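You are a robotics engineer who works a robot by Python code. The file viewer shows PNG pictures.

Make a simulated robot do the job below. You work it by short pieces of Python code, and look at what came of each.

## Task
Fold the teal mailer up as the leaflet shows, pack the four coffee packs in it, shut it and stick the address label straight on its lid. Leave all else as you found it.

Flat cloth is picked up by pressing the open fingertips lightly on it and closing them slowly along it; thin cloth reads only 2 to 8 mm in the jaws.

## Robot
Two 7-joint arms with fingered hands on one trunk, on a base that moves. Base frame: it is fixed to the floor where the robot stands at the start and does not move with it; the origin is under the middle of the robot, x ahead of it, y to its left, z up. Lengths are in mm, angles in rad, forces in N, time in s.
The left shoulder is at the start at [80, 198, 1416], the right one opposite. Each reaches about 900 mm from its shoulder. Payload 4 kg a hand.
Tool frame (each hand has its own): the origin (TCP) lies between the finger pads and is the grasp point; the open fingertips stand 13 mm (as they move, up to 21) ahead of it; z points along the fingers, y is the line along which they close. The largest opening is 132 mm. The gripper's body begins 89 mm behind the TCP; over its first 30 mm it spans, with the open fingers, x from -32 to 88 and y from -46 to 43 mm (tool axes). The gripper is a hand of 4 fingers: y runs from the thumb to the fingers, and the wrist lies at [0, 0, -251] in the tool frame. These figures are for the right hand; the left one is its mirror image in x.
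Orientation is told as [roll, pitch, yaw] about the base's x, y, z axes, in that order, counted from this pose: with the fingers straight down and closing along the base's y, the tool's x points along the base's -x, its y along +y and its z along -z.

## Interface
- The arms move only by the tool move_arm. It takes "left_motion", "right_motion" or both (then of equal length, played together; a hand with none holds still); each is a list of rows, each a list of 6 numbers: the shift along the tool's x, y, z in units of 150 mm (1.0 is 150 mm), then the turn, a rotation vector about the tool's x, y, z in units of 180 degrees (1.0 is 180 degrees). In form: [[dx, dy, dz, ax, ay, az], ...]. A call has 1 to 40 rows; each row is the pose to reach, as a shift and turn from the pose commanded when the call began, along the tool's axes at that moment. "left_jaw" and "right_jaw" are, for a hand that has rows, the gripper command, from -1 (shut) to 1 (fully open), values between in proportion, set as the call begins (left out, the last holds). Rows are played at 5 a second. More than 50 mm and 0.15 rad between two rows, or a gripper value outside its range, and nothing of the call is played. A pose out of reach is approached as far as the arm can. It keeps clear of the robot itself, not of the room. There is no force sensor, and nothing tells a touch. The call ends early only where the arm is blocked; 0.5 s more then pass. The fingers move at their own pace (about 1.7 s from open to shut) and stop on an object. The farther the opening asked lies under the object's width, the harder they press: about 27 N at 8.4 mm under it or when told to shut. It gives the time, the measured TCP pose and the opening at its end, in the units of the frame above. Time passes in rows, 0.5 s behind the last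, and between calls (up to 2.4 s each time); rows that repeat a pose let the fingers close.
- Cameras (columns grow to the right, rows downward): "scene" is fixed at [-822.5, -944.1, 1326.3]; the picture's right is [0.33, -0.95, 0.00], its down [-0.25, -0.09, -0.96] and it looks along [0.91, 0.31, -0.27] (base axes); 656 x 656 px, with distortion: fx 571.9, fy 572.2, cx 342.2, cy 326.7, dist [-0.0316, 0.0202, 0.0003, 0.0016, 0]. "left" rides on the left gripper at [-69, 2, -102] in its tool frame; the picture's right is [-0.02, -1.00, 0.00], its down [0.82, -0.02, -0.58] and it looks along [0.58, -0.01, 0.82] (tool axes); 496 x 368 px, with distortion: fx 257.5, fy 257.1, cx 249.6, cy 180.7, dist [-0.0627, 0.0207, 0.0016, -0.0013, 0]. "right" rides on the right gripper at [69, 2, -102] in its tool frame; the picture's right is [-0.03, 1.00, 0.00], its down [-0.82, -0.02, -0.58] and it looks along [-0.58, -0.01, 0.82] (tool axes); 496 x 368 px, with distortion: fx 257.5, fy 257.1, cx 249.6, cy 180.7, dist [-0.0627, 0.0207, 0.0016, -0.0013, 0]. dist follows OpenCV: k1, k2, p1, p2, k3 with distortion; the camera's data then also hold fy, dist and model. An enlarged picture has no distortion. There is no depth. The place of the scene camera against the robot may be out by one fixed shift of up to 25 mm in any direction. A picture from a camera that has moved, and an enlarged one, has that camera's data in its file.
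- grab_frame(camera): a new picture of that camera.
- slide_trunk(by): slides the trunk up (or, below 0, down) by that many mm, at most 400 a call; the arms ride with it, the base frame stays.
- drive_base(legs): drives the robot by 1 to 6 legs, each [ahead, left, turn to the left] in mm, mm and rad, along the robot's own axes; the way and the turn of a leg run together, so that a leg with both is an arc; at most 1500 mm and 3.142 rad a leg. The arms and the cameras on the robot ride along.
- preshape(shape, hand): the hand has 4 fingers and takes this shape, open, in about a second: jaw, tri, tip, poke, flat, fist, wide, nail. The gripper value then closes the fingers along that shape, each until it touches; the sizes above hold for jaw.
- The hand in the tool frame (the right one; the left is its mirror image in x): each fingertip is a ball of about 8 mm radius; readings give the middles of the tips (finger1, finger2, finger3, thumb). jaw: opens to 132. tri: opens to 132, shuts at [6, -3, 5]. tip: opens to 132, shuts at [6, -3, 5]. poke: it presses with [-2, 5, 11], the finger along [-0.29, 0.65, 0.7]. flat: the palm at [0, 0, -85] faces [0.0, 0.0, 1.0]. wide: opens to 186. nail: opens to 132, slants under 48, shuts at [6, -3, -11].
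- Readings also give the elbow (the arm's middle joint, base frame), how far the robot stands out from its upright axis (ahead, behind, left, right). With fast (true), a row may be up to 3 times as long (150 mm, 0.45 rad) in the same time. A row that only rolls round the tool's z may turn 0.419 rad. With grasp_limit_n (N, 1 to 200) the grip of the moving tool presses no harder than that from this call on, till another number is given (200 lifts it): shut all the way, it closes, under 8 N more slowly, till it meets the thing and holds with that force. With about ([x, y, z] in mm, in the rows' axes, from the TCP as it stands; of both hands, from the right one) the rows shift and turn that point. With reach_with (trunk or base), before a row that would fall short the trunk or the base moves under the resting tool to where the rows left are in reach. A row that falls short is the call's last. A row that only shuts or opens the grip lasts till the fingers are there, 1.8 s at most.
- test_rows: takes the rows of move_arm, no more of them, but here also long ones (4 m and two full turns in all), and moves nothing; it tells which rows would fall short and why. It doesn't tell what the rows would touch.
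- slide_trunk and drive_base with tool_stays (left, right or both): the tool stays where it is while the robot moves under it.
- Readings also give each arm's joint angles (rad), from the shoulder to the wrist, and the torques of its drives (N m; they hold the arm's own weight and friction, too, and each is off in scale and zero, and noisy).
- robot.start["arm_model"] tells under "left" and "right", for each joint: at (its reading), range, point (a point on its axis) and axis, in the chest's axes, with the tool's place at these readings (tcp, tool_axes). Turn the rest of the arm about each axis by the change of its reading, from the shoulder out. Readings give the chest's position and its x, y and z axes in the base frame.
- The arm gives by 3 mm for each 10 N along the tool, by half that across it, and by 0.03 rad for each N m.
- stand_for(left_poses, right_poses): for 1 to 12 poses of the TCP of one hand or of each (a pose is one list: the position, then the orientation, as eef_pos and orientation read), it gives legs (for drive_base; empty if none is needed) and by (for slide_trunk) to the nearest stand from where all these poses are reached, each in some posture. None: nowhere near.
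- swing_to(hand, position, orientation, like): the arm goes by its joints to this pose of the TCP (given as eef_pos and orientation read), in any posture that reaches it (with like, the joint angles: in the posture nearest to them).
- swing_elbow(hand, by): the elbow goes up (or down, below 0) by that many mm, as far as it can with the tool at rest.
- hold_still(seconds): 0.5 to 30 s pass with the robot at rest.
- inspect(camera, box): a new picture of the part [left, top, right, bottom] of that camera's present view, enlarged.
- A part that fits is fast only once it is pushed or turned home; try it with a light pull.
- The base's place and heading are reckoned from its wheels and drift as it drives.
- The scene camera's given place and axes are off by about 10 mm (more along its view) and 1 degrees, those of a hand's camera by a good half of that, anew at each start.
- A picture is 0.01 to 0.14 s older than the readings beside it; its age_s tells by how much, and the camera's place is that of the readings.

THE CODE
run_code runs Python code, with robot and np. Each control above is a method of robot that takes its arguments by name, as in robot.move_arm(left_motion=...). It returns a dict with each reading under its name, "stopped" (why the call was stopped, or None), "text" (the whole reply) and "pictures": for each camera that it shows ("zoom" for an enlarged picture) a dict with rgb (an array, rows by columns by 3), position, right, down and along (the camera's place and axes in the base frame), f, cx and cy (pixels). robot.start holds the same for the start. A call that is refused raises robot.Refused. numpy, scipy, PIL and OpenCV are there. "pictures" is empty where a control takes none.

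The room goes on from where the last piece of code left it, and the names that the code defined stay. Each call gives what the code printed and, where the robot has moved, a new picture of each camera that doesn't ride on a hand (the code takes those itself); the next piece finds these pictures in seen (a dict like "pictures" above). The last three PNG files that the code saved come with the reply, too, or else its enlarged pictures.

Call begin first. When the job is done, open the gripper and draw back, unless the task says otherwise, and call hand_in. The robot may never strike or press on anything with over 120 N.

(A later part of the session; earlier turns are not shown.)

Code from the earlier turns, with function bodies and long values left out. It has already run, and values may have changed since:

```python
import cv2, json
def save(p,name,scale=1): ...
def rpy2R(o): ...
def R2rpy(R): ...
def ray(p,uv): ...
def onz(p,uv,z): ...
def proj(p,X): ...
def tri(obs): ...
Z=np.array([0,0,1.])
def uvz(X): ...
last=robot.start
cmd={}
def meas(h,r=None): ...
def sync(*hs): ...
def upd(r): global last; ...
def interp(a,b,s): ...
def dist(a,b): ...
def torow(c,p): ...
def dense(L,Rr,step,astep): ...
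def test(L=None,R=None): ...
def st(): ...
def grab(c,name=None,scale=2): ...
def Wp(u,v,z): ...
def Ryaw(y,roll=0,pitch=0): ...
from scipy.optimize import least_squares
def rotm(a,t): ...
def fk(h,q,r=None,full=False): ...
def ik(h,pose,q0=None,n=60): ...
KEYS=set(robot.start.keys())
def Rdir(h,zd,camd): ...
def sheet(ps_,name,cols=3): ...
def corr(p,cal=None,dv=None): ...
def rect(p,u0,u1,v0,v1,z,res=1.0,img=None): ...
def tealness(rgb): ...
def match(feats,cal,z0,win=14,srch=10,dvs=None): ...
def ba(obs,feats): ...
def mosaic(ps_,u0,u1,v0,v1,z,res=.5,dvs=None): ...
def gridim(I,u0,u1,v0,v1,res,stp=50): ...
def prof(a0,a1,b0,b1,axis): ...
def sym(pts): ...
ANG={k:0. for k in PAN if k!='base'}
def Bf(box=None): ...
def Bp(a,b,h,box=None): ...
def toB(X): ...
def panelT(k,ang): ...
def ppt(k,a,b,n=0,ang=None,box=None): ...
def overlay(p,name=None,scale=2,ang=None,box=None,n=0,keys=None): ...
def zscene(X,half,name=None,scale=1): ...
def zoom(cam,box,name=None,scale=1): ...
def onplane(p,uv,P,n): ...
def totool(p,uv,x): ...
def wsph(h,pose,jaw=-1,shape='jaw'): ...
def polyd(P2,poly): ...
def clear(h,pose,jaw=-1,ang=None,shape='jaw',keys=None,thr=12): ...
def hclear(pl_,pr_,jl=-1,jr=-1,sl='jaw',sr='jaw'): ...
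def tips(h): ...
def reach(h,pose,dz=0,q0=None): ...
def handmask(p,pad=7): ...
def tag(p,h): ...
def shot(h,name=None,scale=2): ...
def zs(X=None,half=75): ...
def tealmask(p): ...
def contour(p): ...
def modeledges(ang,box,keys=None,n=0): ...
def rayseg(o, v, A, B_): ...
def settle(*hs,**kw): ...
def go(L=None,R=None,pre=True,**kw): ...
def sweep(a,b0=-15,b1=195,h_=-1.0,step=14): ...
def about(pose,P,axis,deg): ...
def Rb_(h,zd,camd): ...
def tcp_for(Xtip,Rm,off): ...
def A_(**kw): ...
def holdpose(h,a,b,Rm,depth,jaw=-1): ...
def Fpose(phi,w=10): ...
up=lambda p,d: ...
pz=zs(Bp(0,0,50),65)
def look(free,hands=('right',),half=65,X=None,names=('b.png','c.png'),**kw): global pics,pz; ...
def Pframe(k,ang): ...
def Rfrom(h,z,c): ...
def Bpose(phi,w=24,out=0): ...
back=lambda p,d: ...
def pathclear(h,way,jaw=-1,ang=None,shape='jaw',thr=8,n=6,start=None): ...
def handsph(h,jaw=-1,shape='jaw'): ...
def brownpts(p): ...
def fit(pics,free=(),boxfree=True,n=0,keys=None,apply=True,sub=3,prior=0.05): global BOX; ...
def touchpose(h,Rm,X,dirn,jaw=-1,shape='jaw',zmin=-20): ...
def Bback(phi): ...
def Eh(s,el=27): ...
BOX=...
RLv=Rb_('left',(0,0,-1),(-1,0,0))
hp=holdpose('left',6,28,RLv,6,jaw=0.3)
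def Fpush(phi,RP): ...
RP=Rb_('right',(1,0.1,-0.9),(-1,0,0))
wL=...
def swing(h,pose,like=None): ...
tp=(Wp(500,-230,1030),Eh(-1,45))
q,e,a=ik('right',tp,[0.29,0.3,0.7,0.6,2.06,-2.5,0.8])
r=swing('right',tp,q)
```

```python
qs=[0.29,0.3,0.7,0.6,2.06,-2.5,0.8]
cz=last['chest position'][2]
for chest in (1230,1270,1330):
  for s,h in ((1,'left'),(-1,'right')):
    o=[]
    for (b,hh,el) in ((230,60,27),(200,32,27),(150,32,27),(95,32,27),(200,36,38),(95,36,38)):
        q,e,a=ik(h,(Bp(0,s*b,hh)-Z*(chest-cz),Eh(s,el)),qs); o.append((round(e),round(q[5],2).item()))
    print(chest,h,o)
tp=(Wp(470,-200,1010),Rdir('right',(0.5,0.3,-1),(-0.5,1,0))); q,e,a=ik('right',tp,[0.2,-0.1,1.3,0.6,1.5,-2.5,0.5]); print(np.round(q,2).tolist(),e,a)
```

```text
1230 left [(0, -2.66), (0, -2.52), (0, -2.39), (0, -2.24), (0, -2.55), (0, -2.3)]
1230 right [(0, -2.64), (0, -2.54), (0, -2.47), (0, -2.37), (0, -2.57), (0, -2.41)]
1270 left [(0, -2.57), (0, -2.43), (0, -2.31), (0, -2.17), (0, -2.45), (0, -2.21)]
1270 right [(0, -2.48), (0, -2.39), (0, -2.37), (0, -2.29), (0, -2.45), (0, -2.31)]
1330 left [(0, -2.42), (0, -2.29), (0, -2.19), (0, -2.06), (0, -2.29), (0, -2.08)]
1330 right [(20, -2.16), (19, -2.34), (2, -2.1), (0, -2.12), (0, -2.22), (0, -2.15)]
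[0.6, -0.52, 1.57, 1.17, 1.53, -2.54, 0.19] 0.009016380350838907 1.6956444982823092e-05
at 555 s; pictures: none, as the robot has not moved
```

```python
r=swing('right',tp,q); print([l for l in r['text'].split('\n') if l.split(':')[0] not in KEYS]); st()
upd(robot.preshape(shape='wide',hand='right')); upd(robot.preshape(shape='wide',hand='left')); sync()
print(last['right_fingertips'],last['left_fingertips'])
for j in (0.7,0.4,0,-0.4,-0.7):
    go(lj=j,rj=j); print(j,last['right_grip_width'],last['right_fingertips'])
go(lj=1,rj=1)
```

```text
Traceback (most recent call last):
  File "code66", line 2, in <module>
    r=swing('right',tp,q); print([l for l in r['text'].split('\n') if l.split(':')[0] not in KEYS]); st()
  File "code64", line 5, in swing
    r=upd(robot.swing_to(**a)); sync(); return r
          ~~~~~~~~~~~~~~^^^^^
Refused: it found no way there; nothing moved
at 555 s; pictures: scene
```

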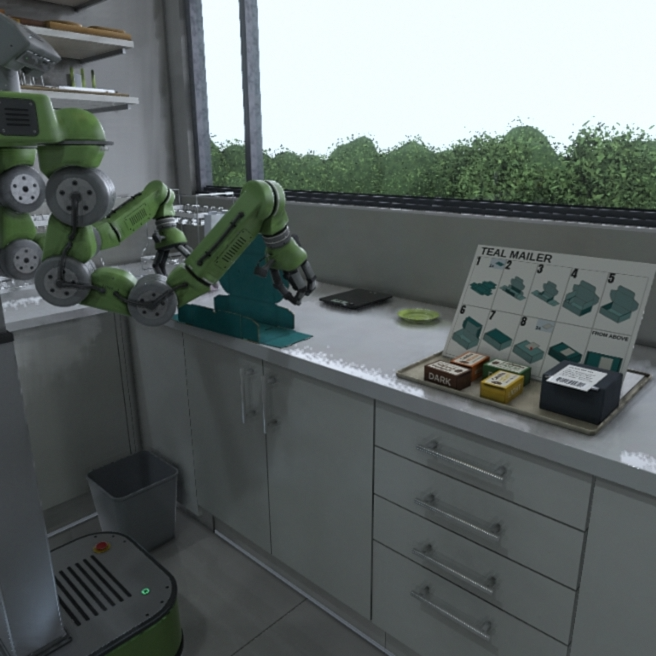

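```python
def jpath(h,qt,n=6,show=True):
    q0=np.array(last[h+'_joint angles']); out=[]
    for s in np.linspace(0,1,n+1)[1:]:
        qq=q0+(np.array(qt)-q0)*s; P=fk(h,qq); out.append((qq,P))
        if show: print(np.round(qq,2).tolist(),uvz(P[0]),clear(h,P,1,thr=60))
    return out
jp=jpath('right',q,7)
```

```text
[0.59, -0.32, 1.36, 1.33, 2.23, 1.93, -0.02] [ 468.4 -420.1 1075.8] {}
[0.59, -0.35, 1.39, 1.31, 2.11, 1.18, 0.02] [ 461.4 -496.7 1220.9] {}
[0.59, -0.39, 1.43, 1.28, 2.0, 0.44, 0.05] [ 487.7 -446.  1364.1] {}
[0.59, -0.42, 1.47, 1.25, 1.88, -0.31, 0.09] [ 541.9 -310.  1408.9] {}
[0.59, -0.45, 1.5, 1.23, 1.76, -1.05, 0.12] [ 583.  -179.3 1321.4] {}
[0.6, -0.49, 1.54, 1.2, 1.65, -1.79, 0.15] [ 563.4 -134.9 1153.2] {}
[0.6, -0.52, 1.57, 1.17, 1.53, -2.54, 0.19] [ 470. -200. 1010.] {}
at 555 s; pictures: none, as the robot has not moved
```

```python
for qq,P in jp:
    r=swing('right',P,qq); print(np.round(last['right_joint angles'],2).tolist())
st()
upd(robot.preshape(shape='wide',hand='right')); upd(robot.preshape(shape='wide',hand='left')); sync()
print(last['right_fingertips'],last['left_fingertips'])
for j in (0.7,0.4,0,-0.4,-0.7):
    go(lj=j,rj=j); print(j,last['right_grip_width'],last['right_fingertips'])
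go(lj=1,rj=1)
```

```text
[0.58, -0.3, 1.28, 1.4, 2.22, 1.93, -0.01]
[0.59, -0.3, 1.22, 1.44, 2.12, 1.19, 0.01]
[0.59, -0.26, 1.14, 1.5, 2.1, 0.48, -0.08]
[0.59, -0.43, 1.39, 1.31, 1.98, -0.3, -0.02]
[0.59, -0.46, 1.42, 1.29, 1.78, -1.04, 0.08]
[0.59, -0.5, 1.46, 1.26, 1.64, -1.77, 0.12]
[0.6, -0.56, 1.55, 1.19, 1.46, -2.46, 0.11]
left uvz [526.3 330.4 983.6] err [0. 0. 0.] aerr 0.000 grip 84.4 q [0.19, -0.14, 1.54, 0.61, 1.48, -2.7, 0.09]
right uvz [ 469.6 -199.5 1010.4] err [0. 0. 0.] aerr 0.000 grip 0.0 q [0.6, -0.56, 1.55, 1.19, 1.46, -2.46, 0.11]
t 565.7 base [49.9, 120.2, -0.411] chest [54.6, 118.7, 1285.0]
[[17.9, 102.5, -13.5], [-17.7, 101.8, -11.7], [-17.5, -100.9, -11.5], [19.4, -100.5, -14.1]] [[-18.2, 101.4, -12.1], [18.5, 100.9, -11.5], [18.2, -102.2, -12.1], [-19.5, -98.8, -11.3]]
0.7 155.7 [[17.7, 87.5, -3.0], [-17.0, 86.6, -1.8], [-18.4, -86.3, -1.6], [18.5, -86.9, -3.1]]
0.4 130.0 [[18.4, 72.7, 5.7], [-18.7, 73.1, 4.5], [-18.8, -72.8, 5.1], [19.4, -73.9, 4.5]]
0 90.4 [[17.4, 55.6, 4.7], [-17.9, 53.9, 5.5], [-17.8, -53.6, 5.8], [18.9, -53.6, 5.3]]
-0.4 53.8 [[17.0, 33.2, 5.6], [-18.2, 33.7, 5.3], [-18.3, -33.2, 5.4], [19.8, -35.1, 5.0]]
-0.7 27.1 [[17.4, 20.9, 5.0], [-18.0, 22.2, 5.0], [-18.2, -21.1, 5.2], [18.8, -20.8, 5.5]]
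at 578 s; pictures: scene
```

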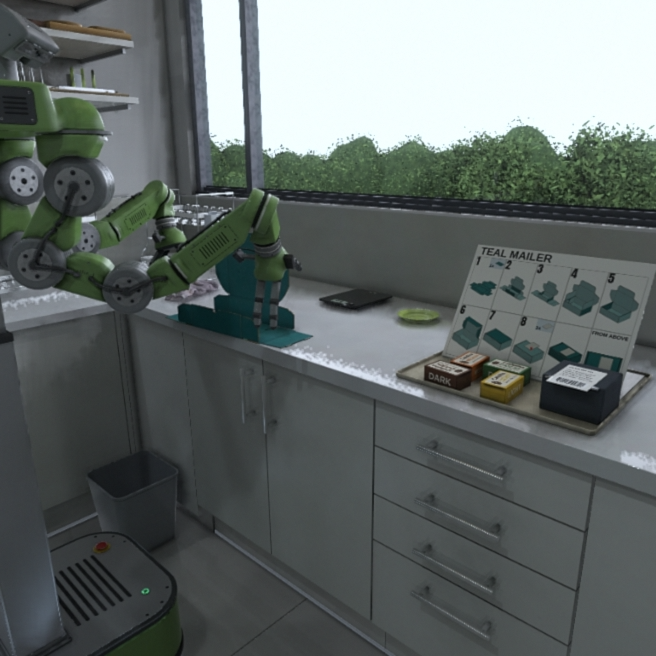

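```python
_hs2=handsph
def handsph(h,jaw=-1,shape='jaw'):
    if shape!='wide': return _hs2(h,jaw,shape)
    y=8+93*(jaw+1)/2; s=(y-6)/68; S=_hs2(h,2*s-1,'jaw').copy()
    if y>74:
        f=(S[:,2]>-87)&(np.arange(len(S))<84); S[f,2]=-87+(S[f,2]+87)*(92-(y-74)*0.65)/92
    return S
def handmask(p,pad=7):
    q=corr(p); m=np.zeros(p['rgb'].shape[:2],np.uint8)
    for h,(pose,w,shp) in p.get('hands',{}).items():
        C,r=wsph(h,pose,np.clip(w/(93 if shp=='wide' else 66)-1,-1,1),shp if shp in('poke','wide') else 'jaw'); d=C-q['position']; dz=d@q['along']; ok=(dz>12)&(dz>0.45*np.linalg.norm(d,axis=1))
        if h==p.get('hand'): ok&=np.linalg.norm(d,axis=1)>45
        if ok.any():
            for (x,y),rr in zip(proj(q,C[ok]),(r[ok]+pad*0.5)*q['f']/dz[ok]+3):
                if abs(x)<3000 and abs(y)<3000: cv2.circle(m,(int(x),int(y)),int(rr),255,-1)
    return m
def Ep(s,b,h_=32,el=27,a=0): return (Bp(a,s*b,h_),Eh(s,el))
wL=[(Bp(-20,235,110),Rb_('left',(0,-.6,-1),(0,-1,0))),Ep(1,215,55)]
wR=[(Bp(-20,-245,110),Rb_('right',(0,.6,-1),(0,1,0))),Ep(-1,215,55)]
pathclear('left',wL+[Ep(1,190),Ep(1,152)],1,shape='wide'); pathclear('right',wR+[Ep(-1,190),Ep(-1,152)],1,shape='wide')
go(L=wL,R=wR); settle('left','right')
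look(('F','B'),hands=('left','right'),half=85,X=Bp(20,0,80)); st()
```

```text
seg 3 {'eBL': 6.9}
  seg 3 {'eBR': 6.9}
fit box [577.  131.8   5.2] {'F': 91.1, 'B': 89.5} med 1.01 inl 0.75
left uvz [558.5 348.5 905.8] err [ 1.   1.4 -0.4] aerr 0.009 grip 185.2 q [0.51, 0.24, 1.1, 0.11, 1.92, -2.38, 0.59]
right uvz [598.3 -80.6 907.5] err [0.9 0.6 1.3] aerr 0.005 grip 184.9 q [0.4, 0.9, 0.39, 0.01, 1.84, -2.38, 0.4]
t 583.5 base [49.9, 120.2, -0.411] chest [56.0, 119.1, 1258.4]
at 583 s; pictures: scene, b.png, c.png
```

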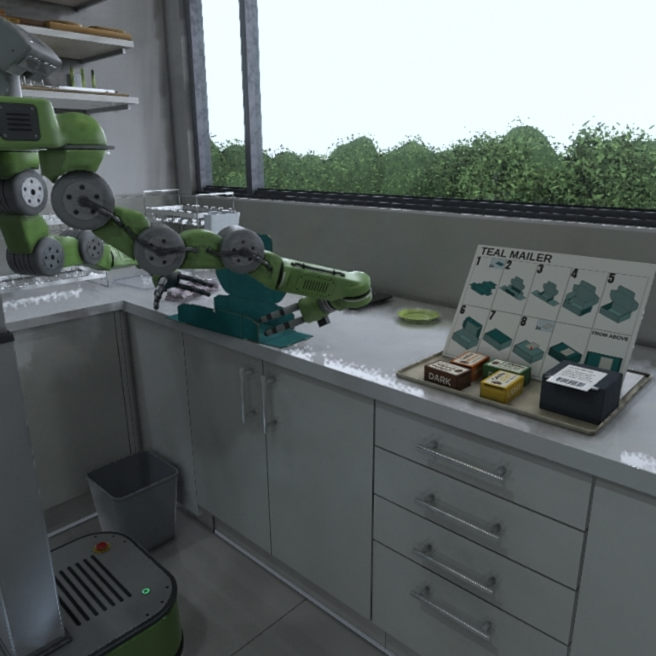

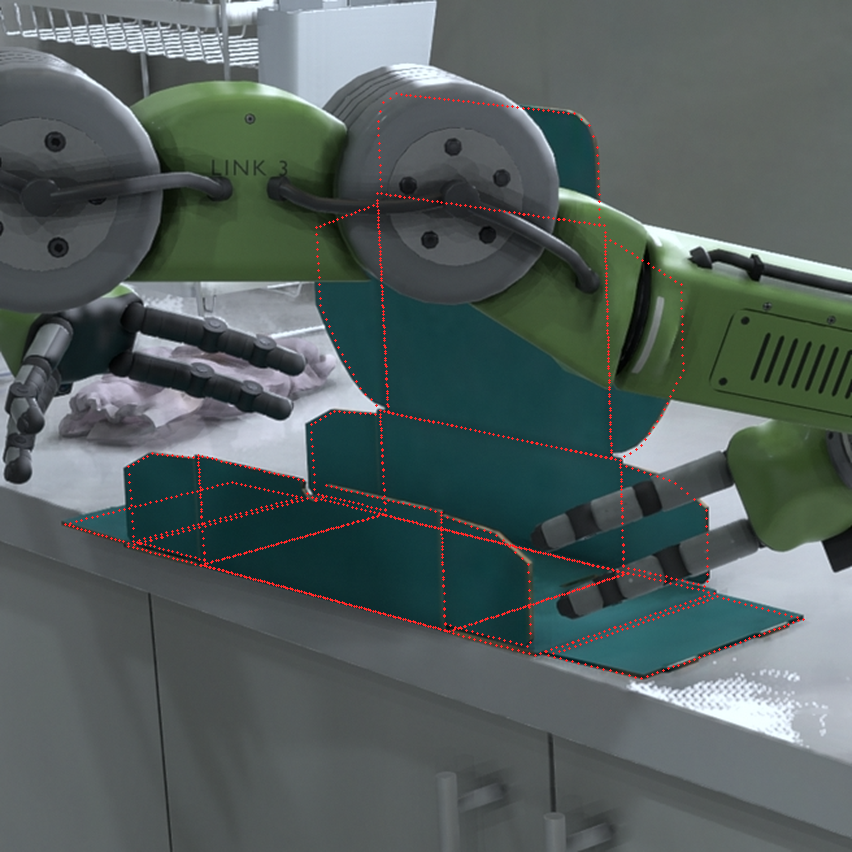

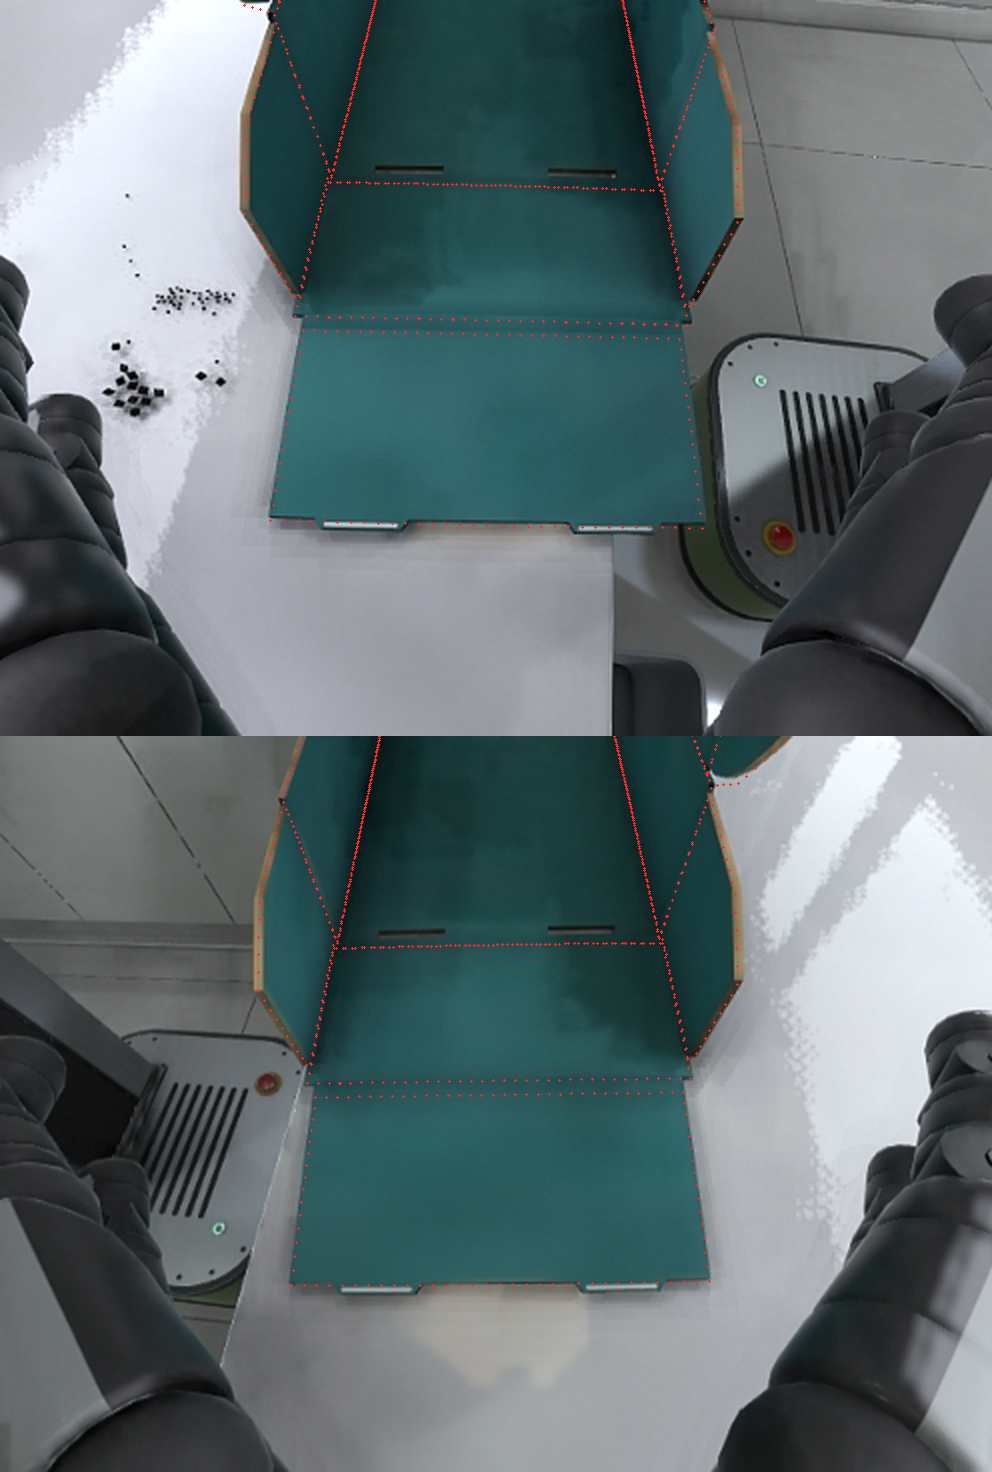

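```python
def jw(y): return (y-8)/93*2-1
go(L=[Ep(1,190),Ep(1,150)],R=[Ep(-1,190),Ep(-1,150)],step=12)
for y,b in ((88,153),(74,157),(60,156),(48,150)):
    go(L=Ep(1,b),R=Ep(-1,b),lj=jw(y),rj=jw(y),hold=2,grasp_limit_n=30)
EA=('eFL','eBL','eFR','eBR')
for k in EA: ANG[k]=50
look(EA+('F','B'),hands=('left','right'),half=85,X=Bp(20,0,80)); print(toB(tips('left')),toB(tips('right')))
```

```text
fit box [558.2 121.9 -12.4] {'eFL': 32.9, 'eBL': 66.5, 'eFR': 29.1, 'eBR': 500.2, 'F': 92.9, 'B': 88.6} med 1.77 inl 0.53
[[ 20.1 160.9  46.2]
 [ 14.3 175.3  14.2]
 [-76.5 147.8  13.8]
 [-71.7 131.4  46. ]] [[ 100.2 -103.2   46.4]
 [ 105.1 -119.2   14.8]
 [  21.8 -146.2   13.4]
 [  10.2 -132.4   46.7]]
at 590 s; pictures: scene, b.png, c.png
```

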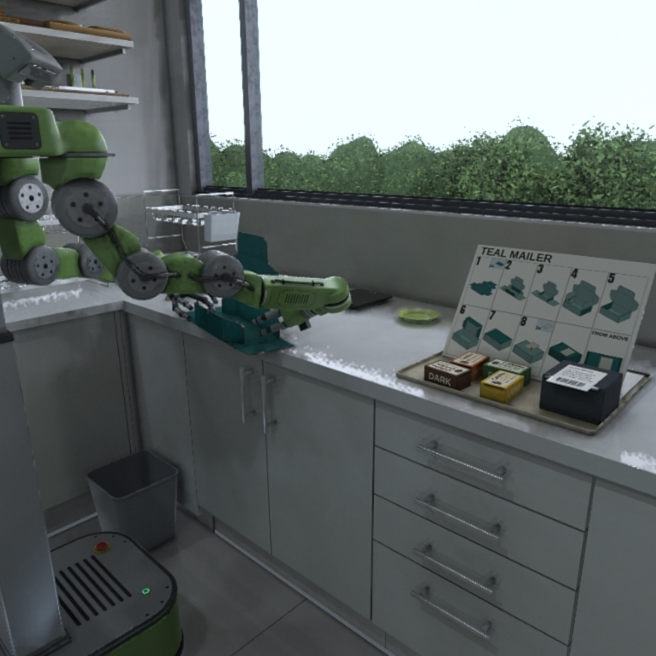

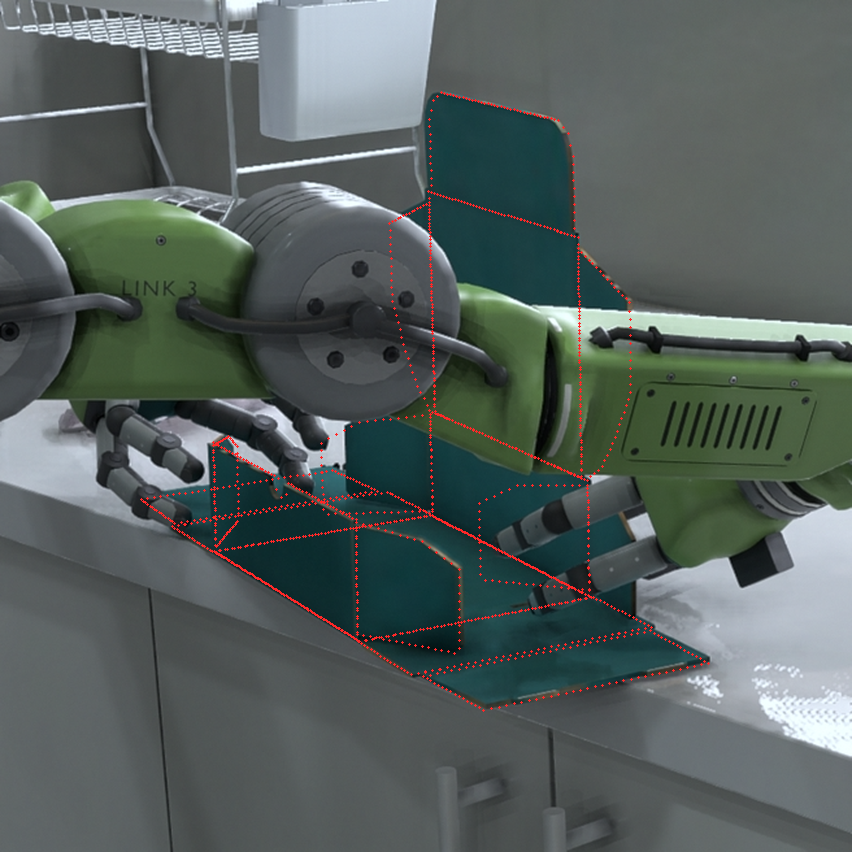

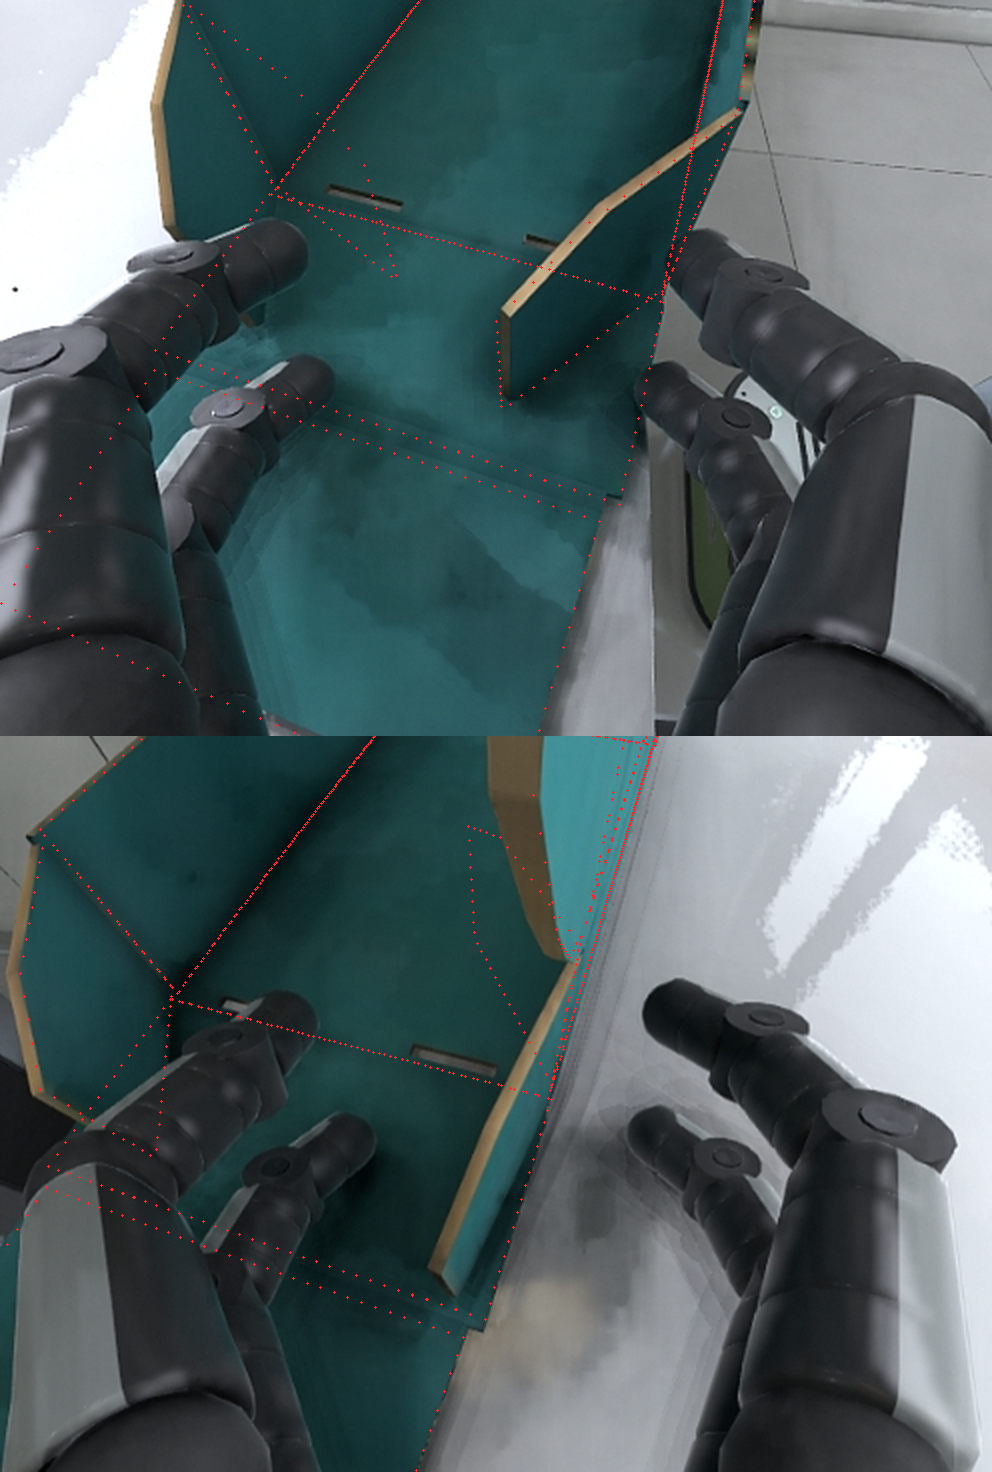

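```python
ANG.update(eFL=33,eBL=0,eFR=5,eBR=15,F=91,B=89)
go(L=back(cmd['left'],60),R=back(cmd['right'],60),step=12)
go(L=up(back(cmd['left'],10),50),R=up(back(cmd['right'],10),20),lj=1,rj=1); sync()
look(EA+('F','B'),hands=('left','right'),half=85,X=Bp(20,0,80)); st()
```

```text
fit box [557.4 118.4 -12.5] {'eFL': 31.3, 'eBL': -14.5, 'eFR': 29.3, 'eBR': -118.0, 'F': 92.7, 'B': 89.0} med 1.29 inl 0.66
left uvz [558.5 344.6 965. ] err [0. 0. 0.] aerr 0.000 grip 132.8 q [0.5, 0.21, 1.35, 0.03, 2.04, -2.49, 0.8]
right uvz [596.2 -80.2 936.2] err [0. 0. 0.] aerr 0.000 grip 134.8 q [0.4, 0.78, 0.63, 0.01, 1.98, -2.52, 0.61]
t 593.3 base [49.9, 120.2, -0.411] chest [55.3, 118.7, 1244.8]
at 593 s; pictures: scene, b.png, c.png
```

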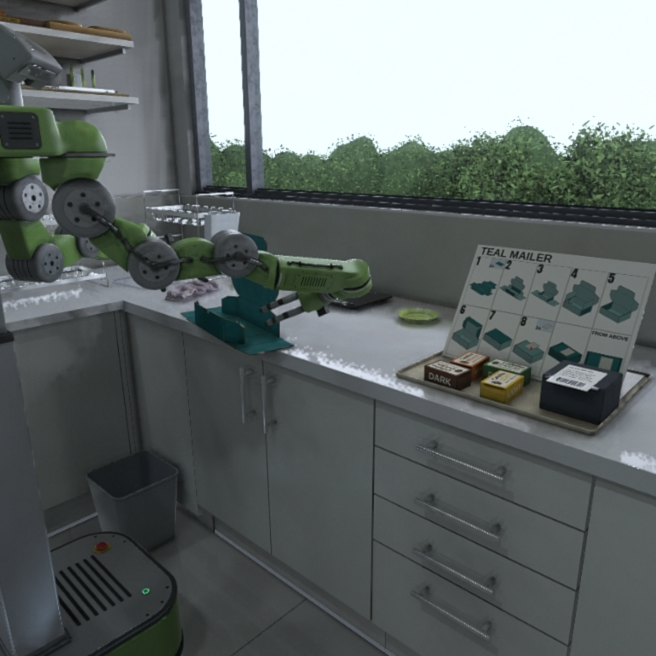

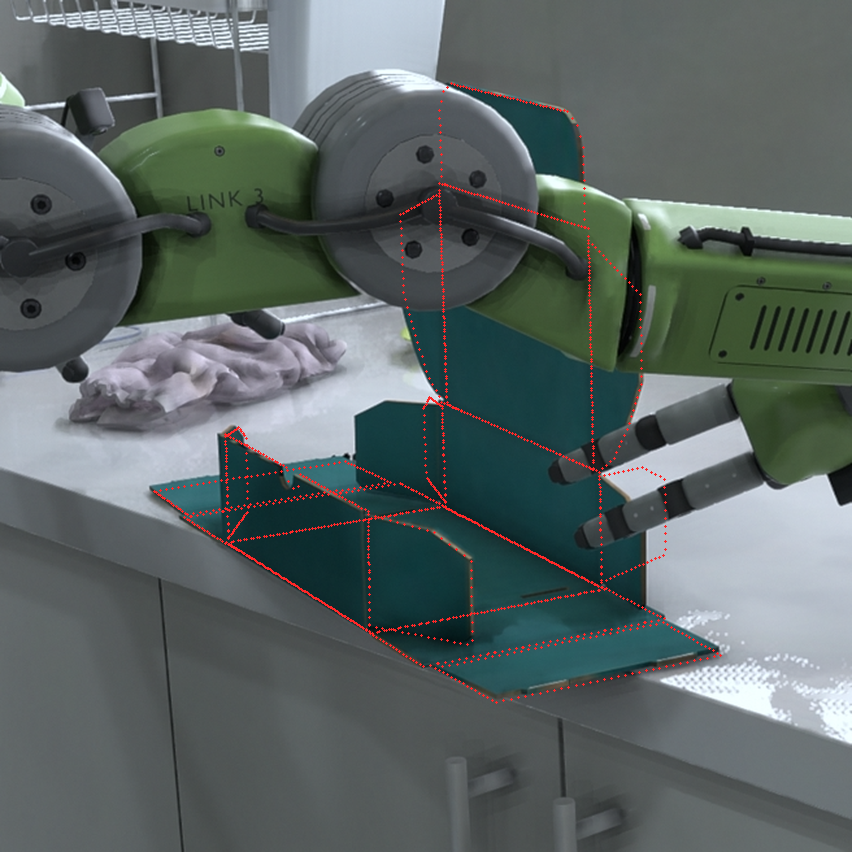

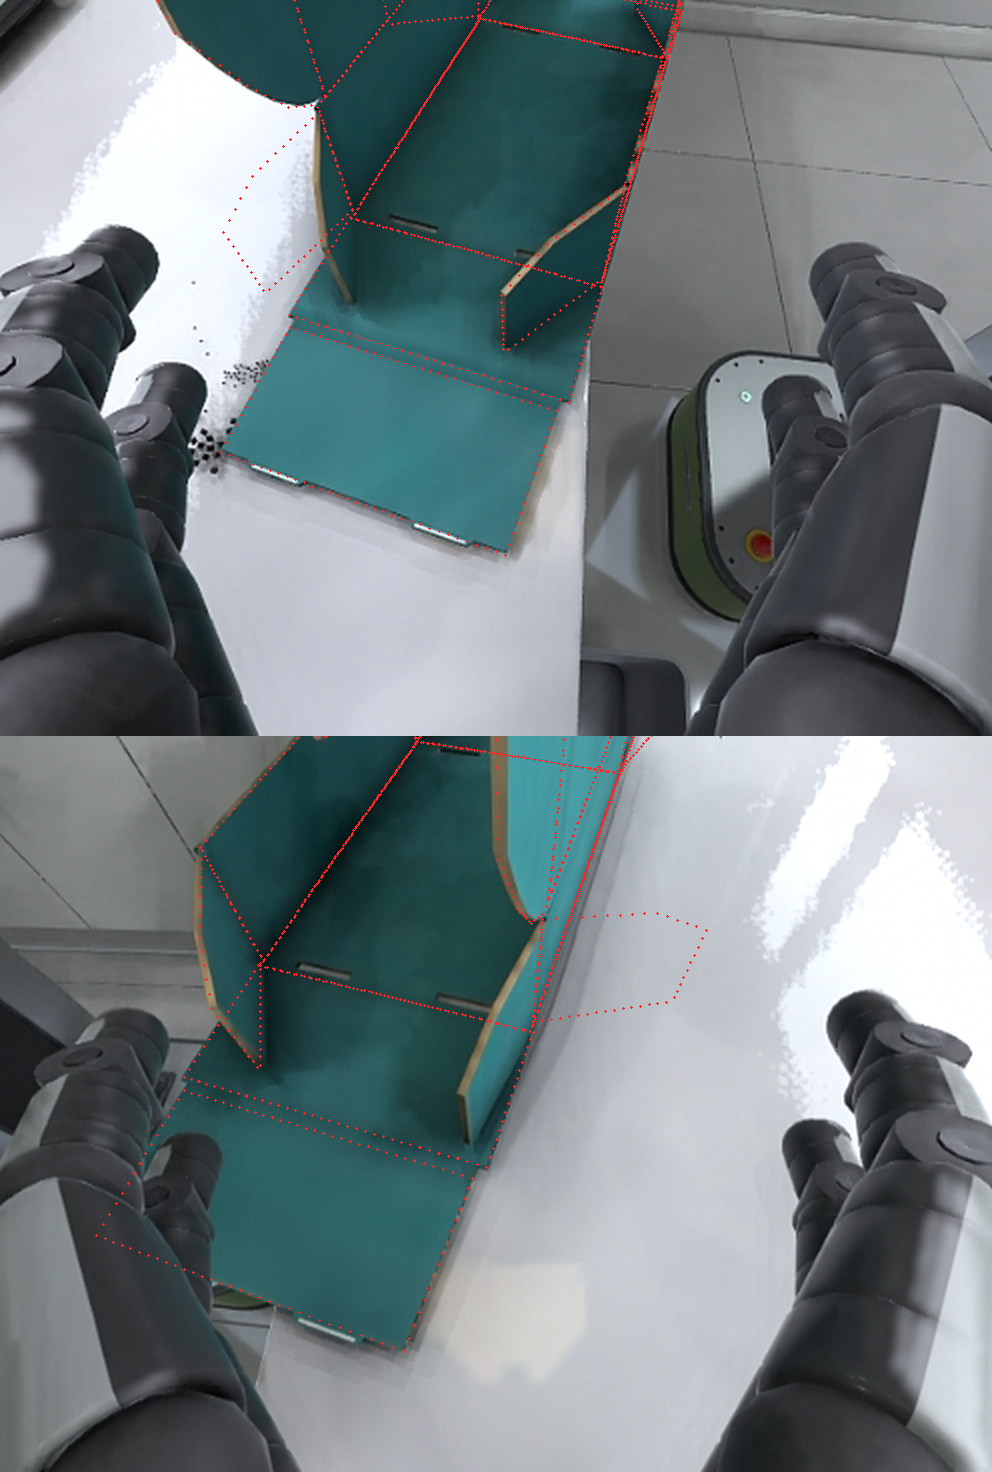

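```python
def fit(pics,free=(),boxfree=True,n=0,keys=None,apply=True,sub=3,prior=0.1,rng=20,brng=8):
    global BOX
    D=[];E=[]
    for p in pics:
        q=corr(p); w=max(120,np.linalg.norm(q['position']-Bp(0,0,30)))*(0.7 if p['hand']=='scene' else 1)
        P=contour(p)[::sub]
        if len(P): D.append((*ray(q,P),w))
        P=brownpts(p)
        if len(P): P=P[::max(1,len(P)//250)]; E.append((*ray(q,P),w))
    x0=np.r_[BOX,[ANG[k] for k in free]]; x=np.zeros(len(x0)); lim=np.r_[[brng]*3,[rng]*len(free)]
    def un(d):
        x=x0+d; ang=dict(ANG); ang.update(zip(free,x[3:])); return ang,(x[:3] if boxfree else BOX)
    def res(x):
        A,B_=modeledges(*un(x),keys,n); return np.concatenate([rayseg(o,v,A,B_)*w for o,v,w in D+E]+[x*prior])
    for fs in (4,2,1.5):
        s=least_squares(res,x,loss='cauchy',f_scale=fs,max_nfev=20,bounds=(-lim,lim)); x=s.x
    ang,box=un(x); print('fit box',np.round(box,1),{k:round(float(ang[k]),1) for k in free},'med %.2f'%np.median(s.fun[:-len(x)]),'inl %.2f'%np.mean(s.fun[:-len(x)]<2))
    if apply: BOX=np.array(box); ANG.update(ang)
ANG.update(eFL=31,eBL=27,eFR=29,eBR=10,F=91,B=89); fit([pz]+pics,free=EA+('F','B'))
upd(robot.preshape(shape='jaw',hand='left')); sync()
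RLv=Rb_('left',(0,0,-1),(-1,0,0)); hp=holdpose('left',-4,42,RLv,6,jaw=0.1)
wL=[(Bp(-40,215,135),Rb_('left',(0,-.5,-1),(0,-1,0))),(Bp(-40,130,135),Rb_('left',(0,-.2,-1),(-1,-.3,0))),(Bp(-10,42,110),RLv),up(hp,18)]; pathclear('left',wL,.5)
wR=[(Bp(-10,-225,85),Eh(-1)),Ep(-1,200,40)]; pathclear('right',wR+[Ep(-1,150)],1,shape='wide')
go(R=wR)
upd(robot.slide_trunk(by=1275-last['chest position'][2],tool_stays='both')); sync()
go(L=wL,lj=0.1); settle('left','right'); go(L=hp,step=5,hold=1)
look(EA+('F','B'),hands=('right',),half=85,X=Bp(20,0,80)); st()
```

```text
fit box [557.4 118.4 -12.5] {'eFL': 31.3, 'eBL': 25.7, 'eFR': 29.2, 'eBR': 7.3, 'F': 92.7, 'B': 89.0} med 1.03 inl 0.80
fit box [556.1 120.5 -12.1] {'eFL': 33.7, 'eBL': 25.7, 'eFR': 30.7, 'eBR': 7.4, 'F': 91.3, 'B': 88.5} med 1.08 inl 0.71
left uvz [563.5 159.6 866.4] err [ 1.  -0.6  6.7] aerr 0.011 grip 71.8 q [-0.32, 0.18, 1.01, 0.62, 0.83, -2.27, -0.64]
right uvz [514.9 -77.2 891.7] err [-1.   0.6  0.7] aerr 0.003 grip 184.2 q [0.52, -0.12, 1.22, 0.41, 1.9, -2.29, 0.63]
t 605.3 base [49.8, 120.3, -0.411] chest [52.6, 118.5, 1272.7]
at 605 s; pictures: scene, b.png, c.png
```

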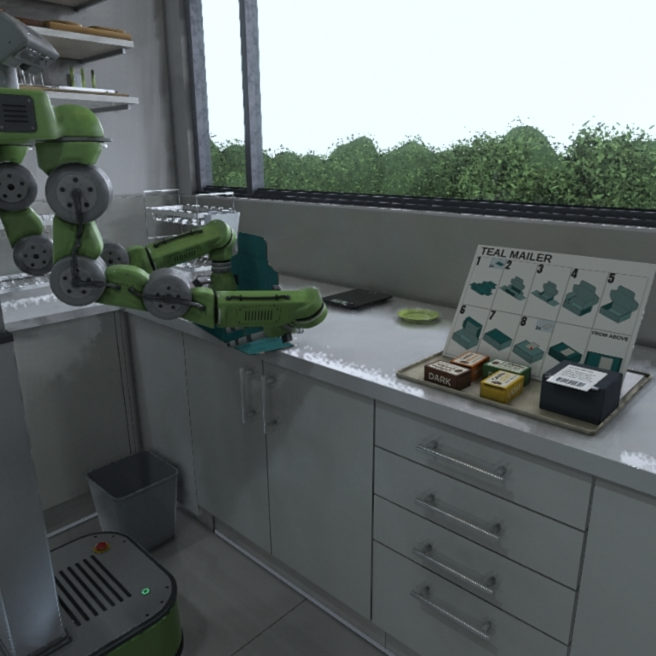

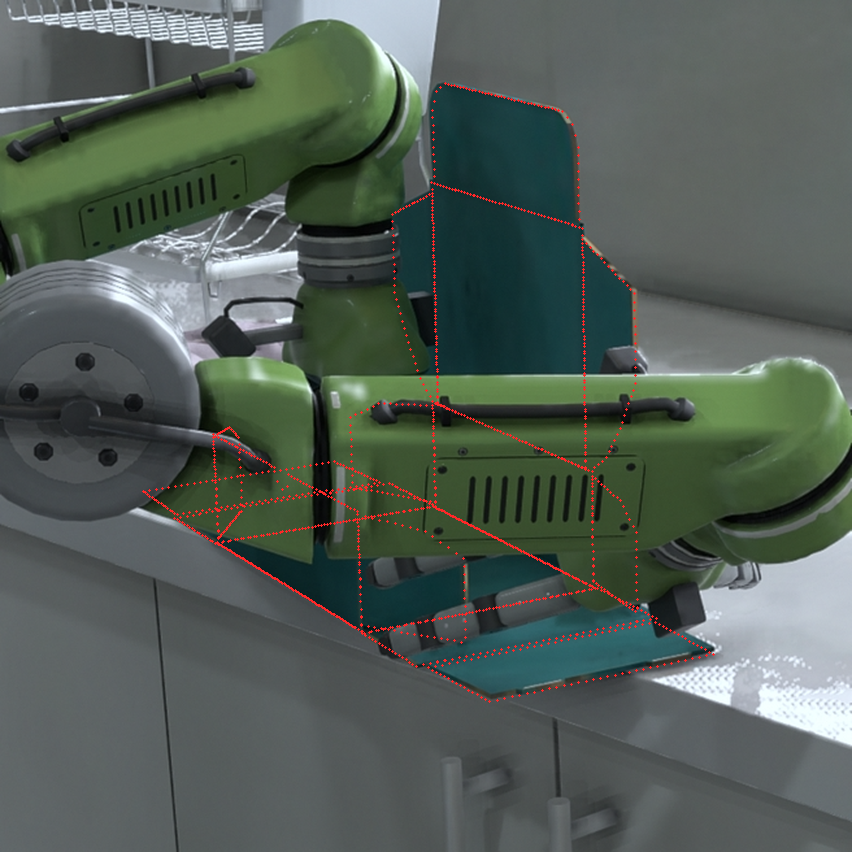

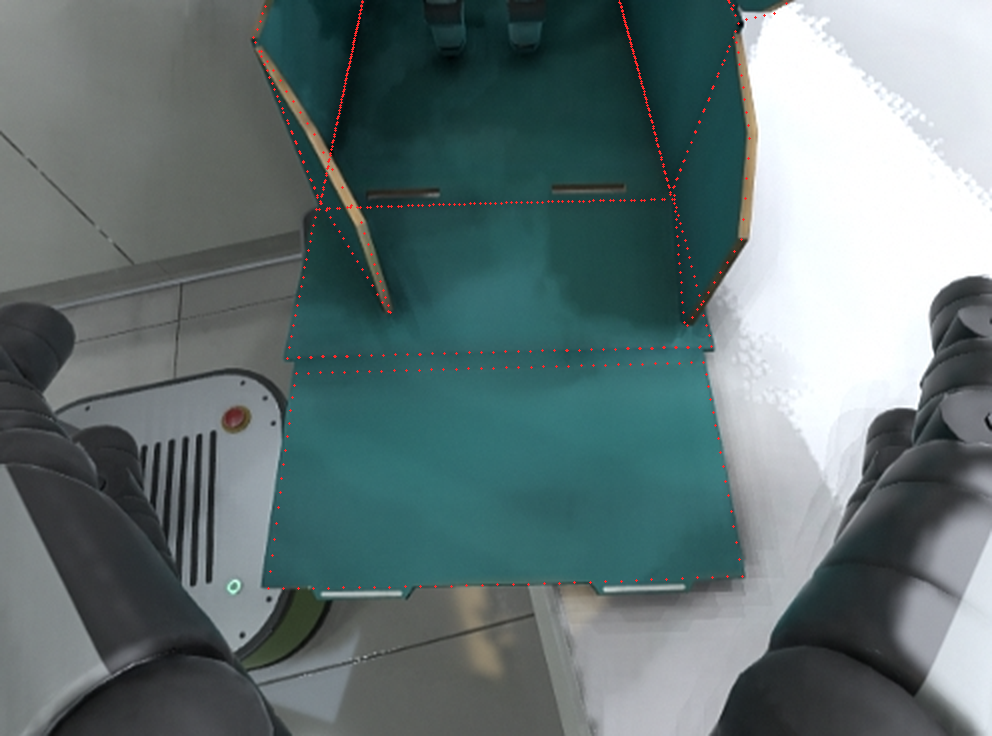

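```python
go(R=Ep(-1,146),step=12); seq=[]
for y,b in ((86,150),(72,154),(58,152),(46,146),(36,138)):
    go(R=Ep(-1,b),rj=jw(y),hold=2); seq.append(shot('right'))
ANG.update(eFR=72,eBR=72); look(('eFR','eBR','F','B'),hands=('right',),half=85,X=Bp(20,0,80),boxfree=False,names=None); print(toB(tips('right')))
sheet(seq+[overlay(pics[0],None,1)],'a.png')
```

```text
fit box [556.1 120.5 -12.1] {'eFR': 75.0, 'eBR': 72.3, 'F': 93.5, 'B': 91.7} med 1.20 inl 0.66
[[  42.4 -126.3   44.8]
 [  26.5 -144.3   13.5]
 [ -27.7 -143.5   13.4]
 [ -31.6 -126.4   46. ]]
at 614 s; pictures: scene, a.png
```

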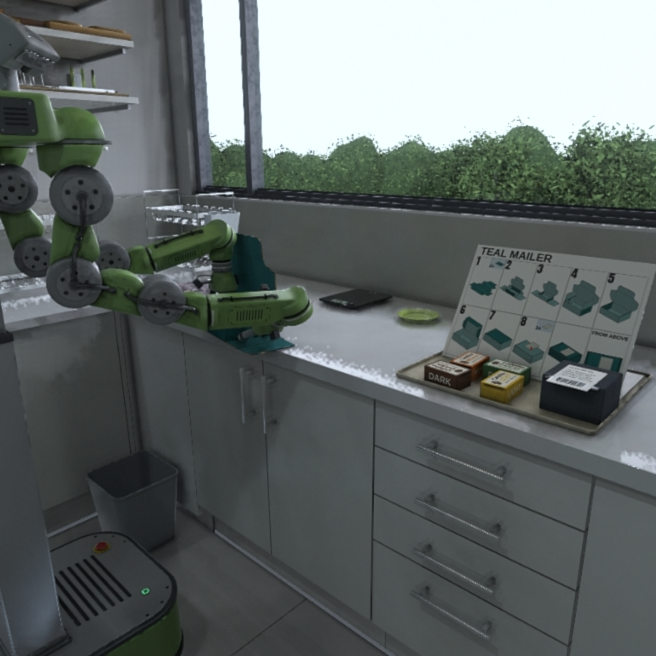

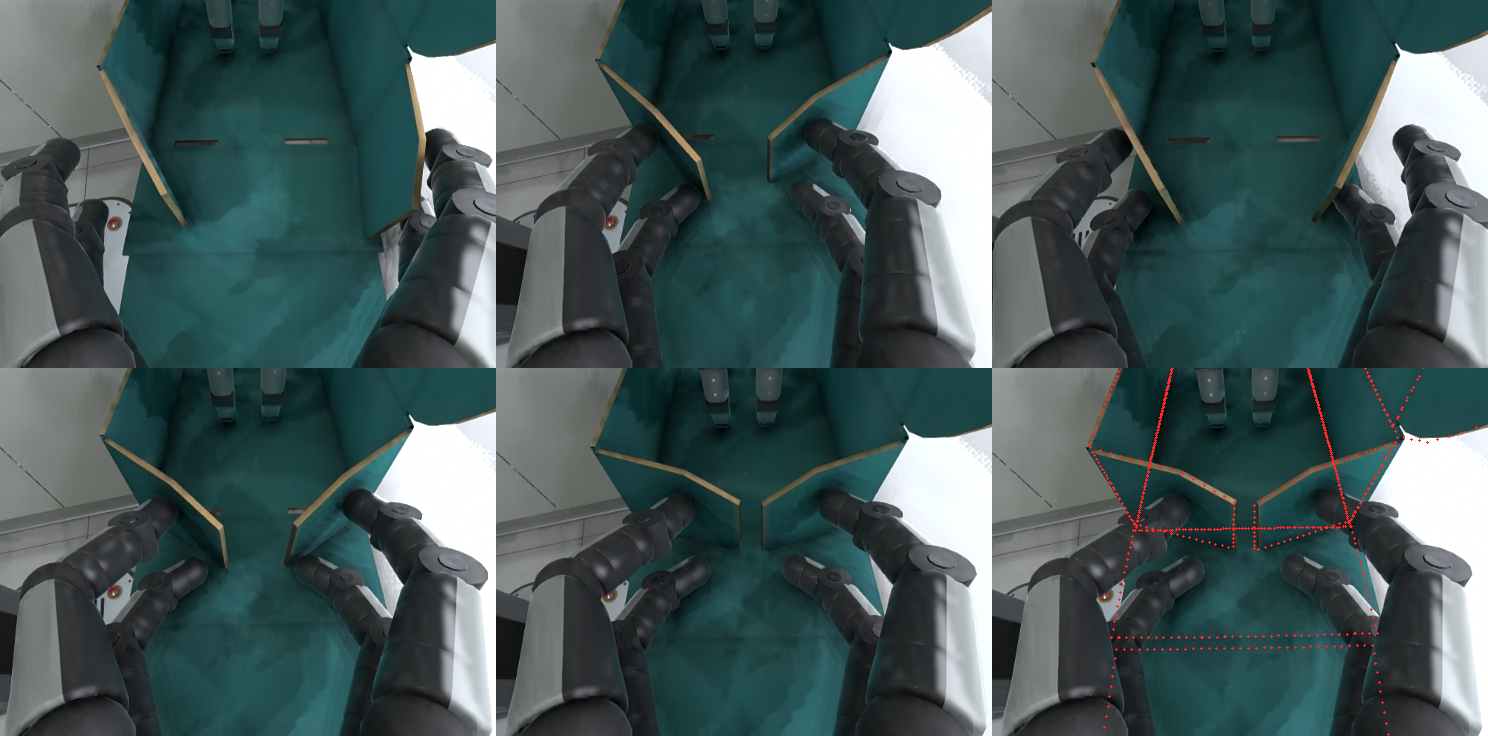

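```python
go(R=Ep(-1,116,a=-3),step=5,hold=1)
ANG.update(eFR=106,eBR=106); look(('eFR','eBR','F','B'),hands=('right','left'),half=85,X=Bp(20,0,80),boxfree=False); print(toB(tips('right')))
```

```text
fit box [556.1 120.5 -12.1] {'eFR': 116.9, 'eBR': 112.3, 'F': 90.7, 'B': 88.3} med 1.04 inl 0.69
[[  38.5 -102.4   46.6]
 [  27.3 -119.1   13.6]
 [ -39.4 -118.3   13.9]
 [ -40.4 -102.1   46. ]]
at 615 s; pictures: scene, b.png, c.png
```

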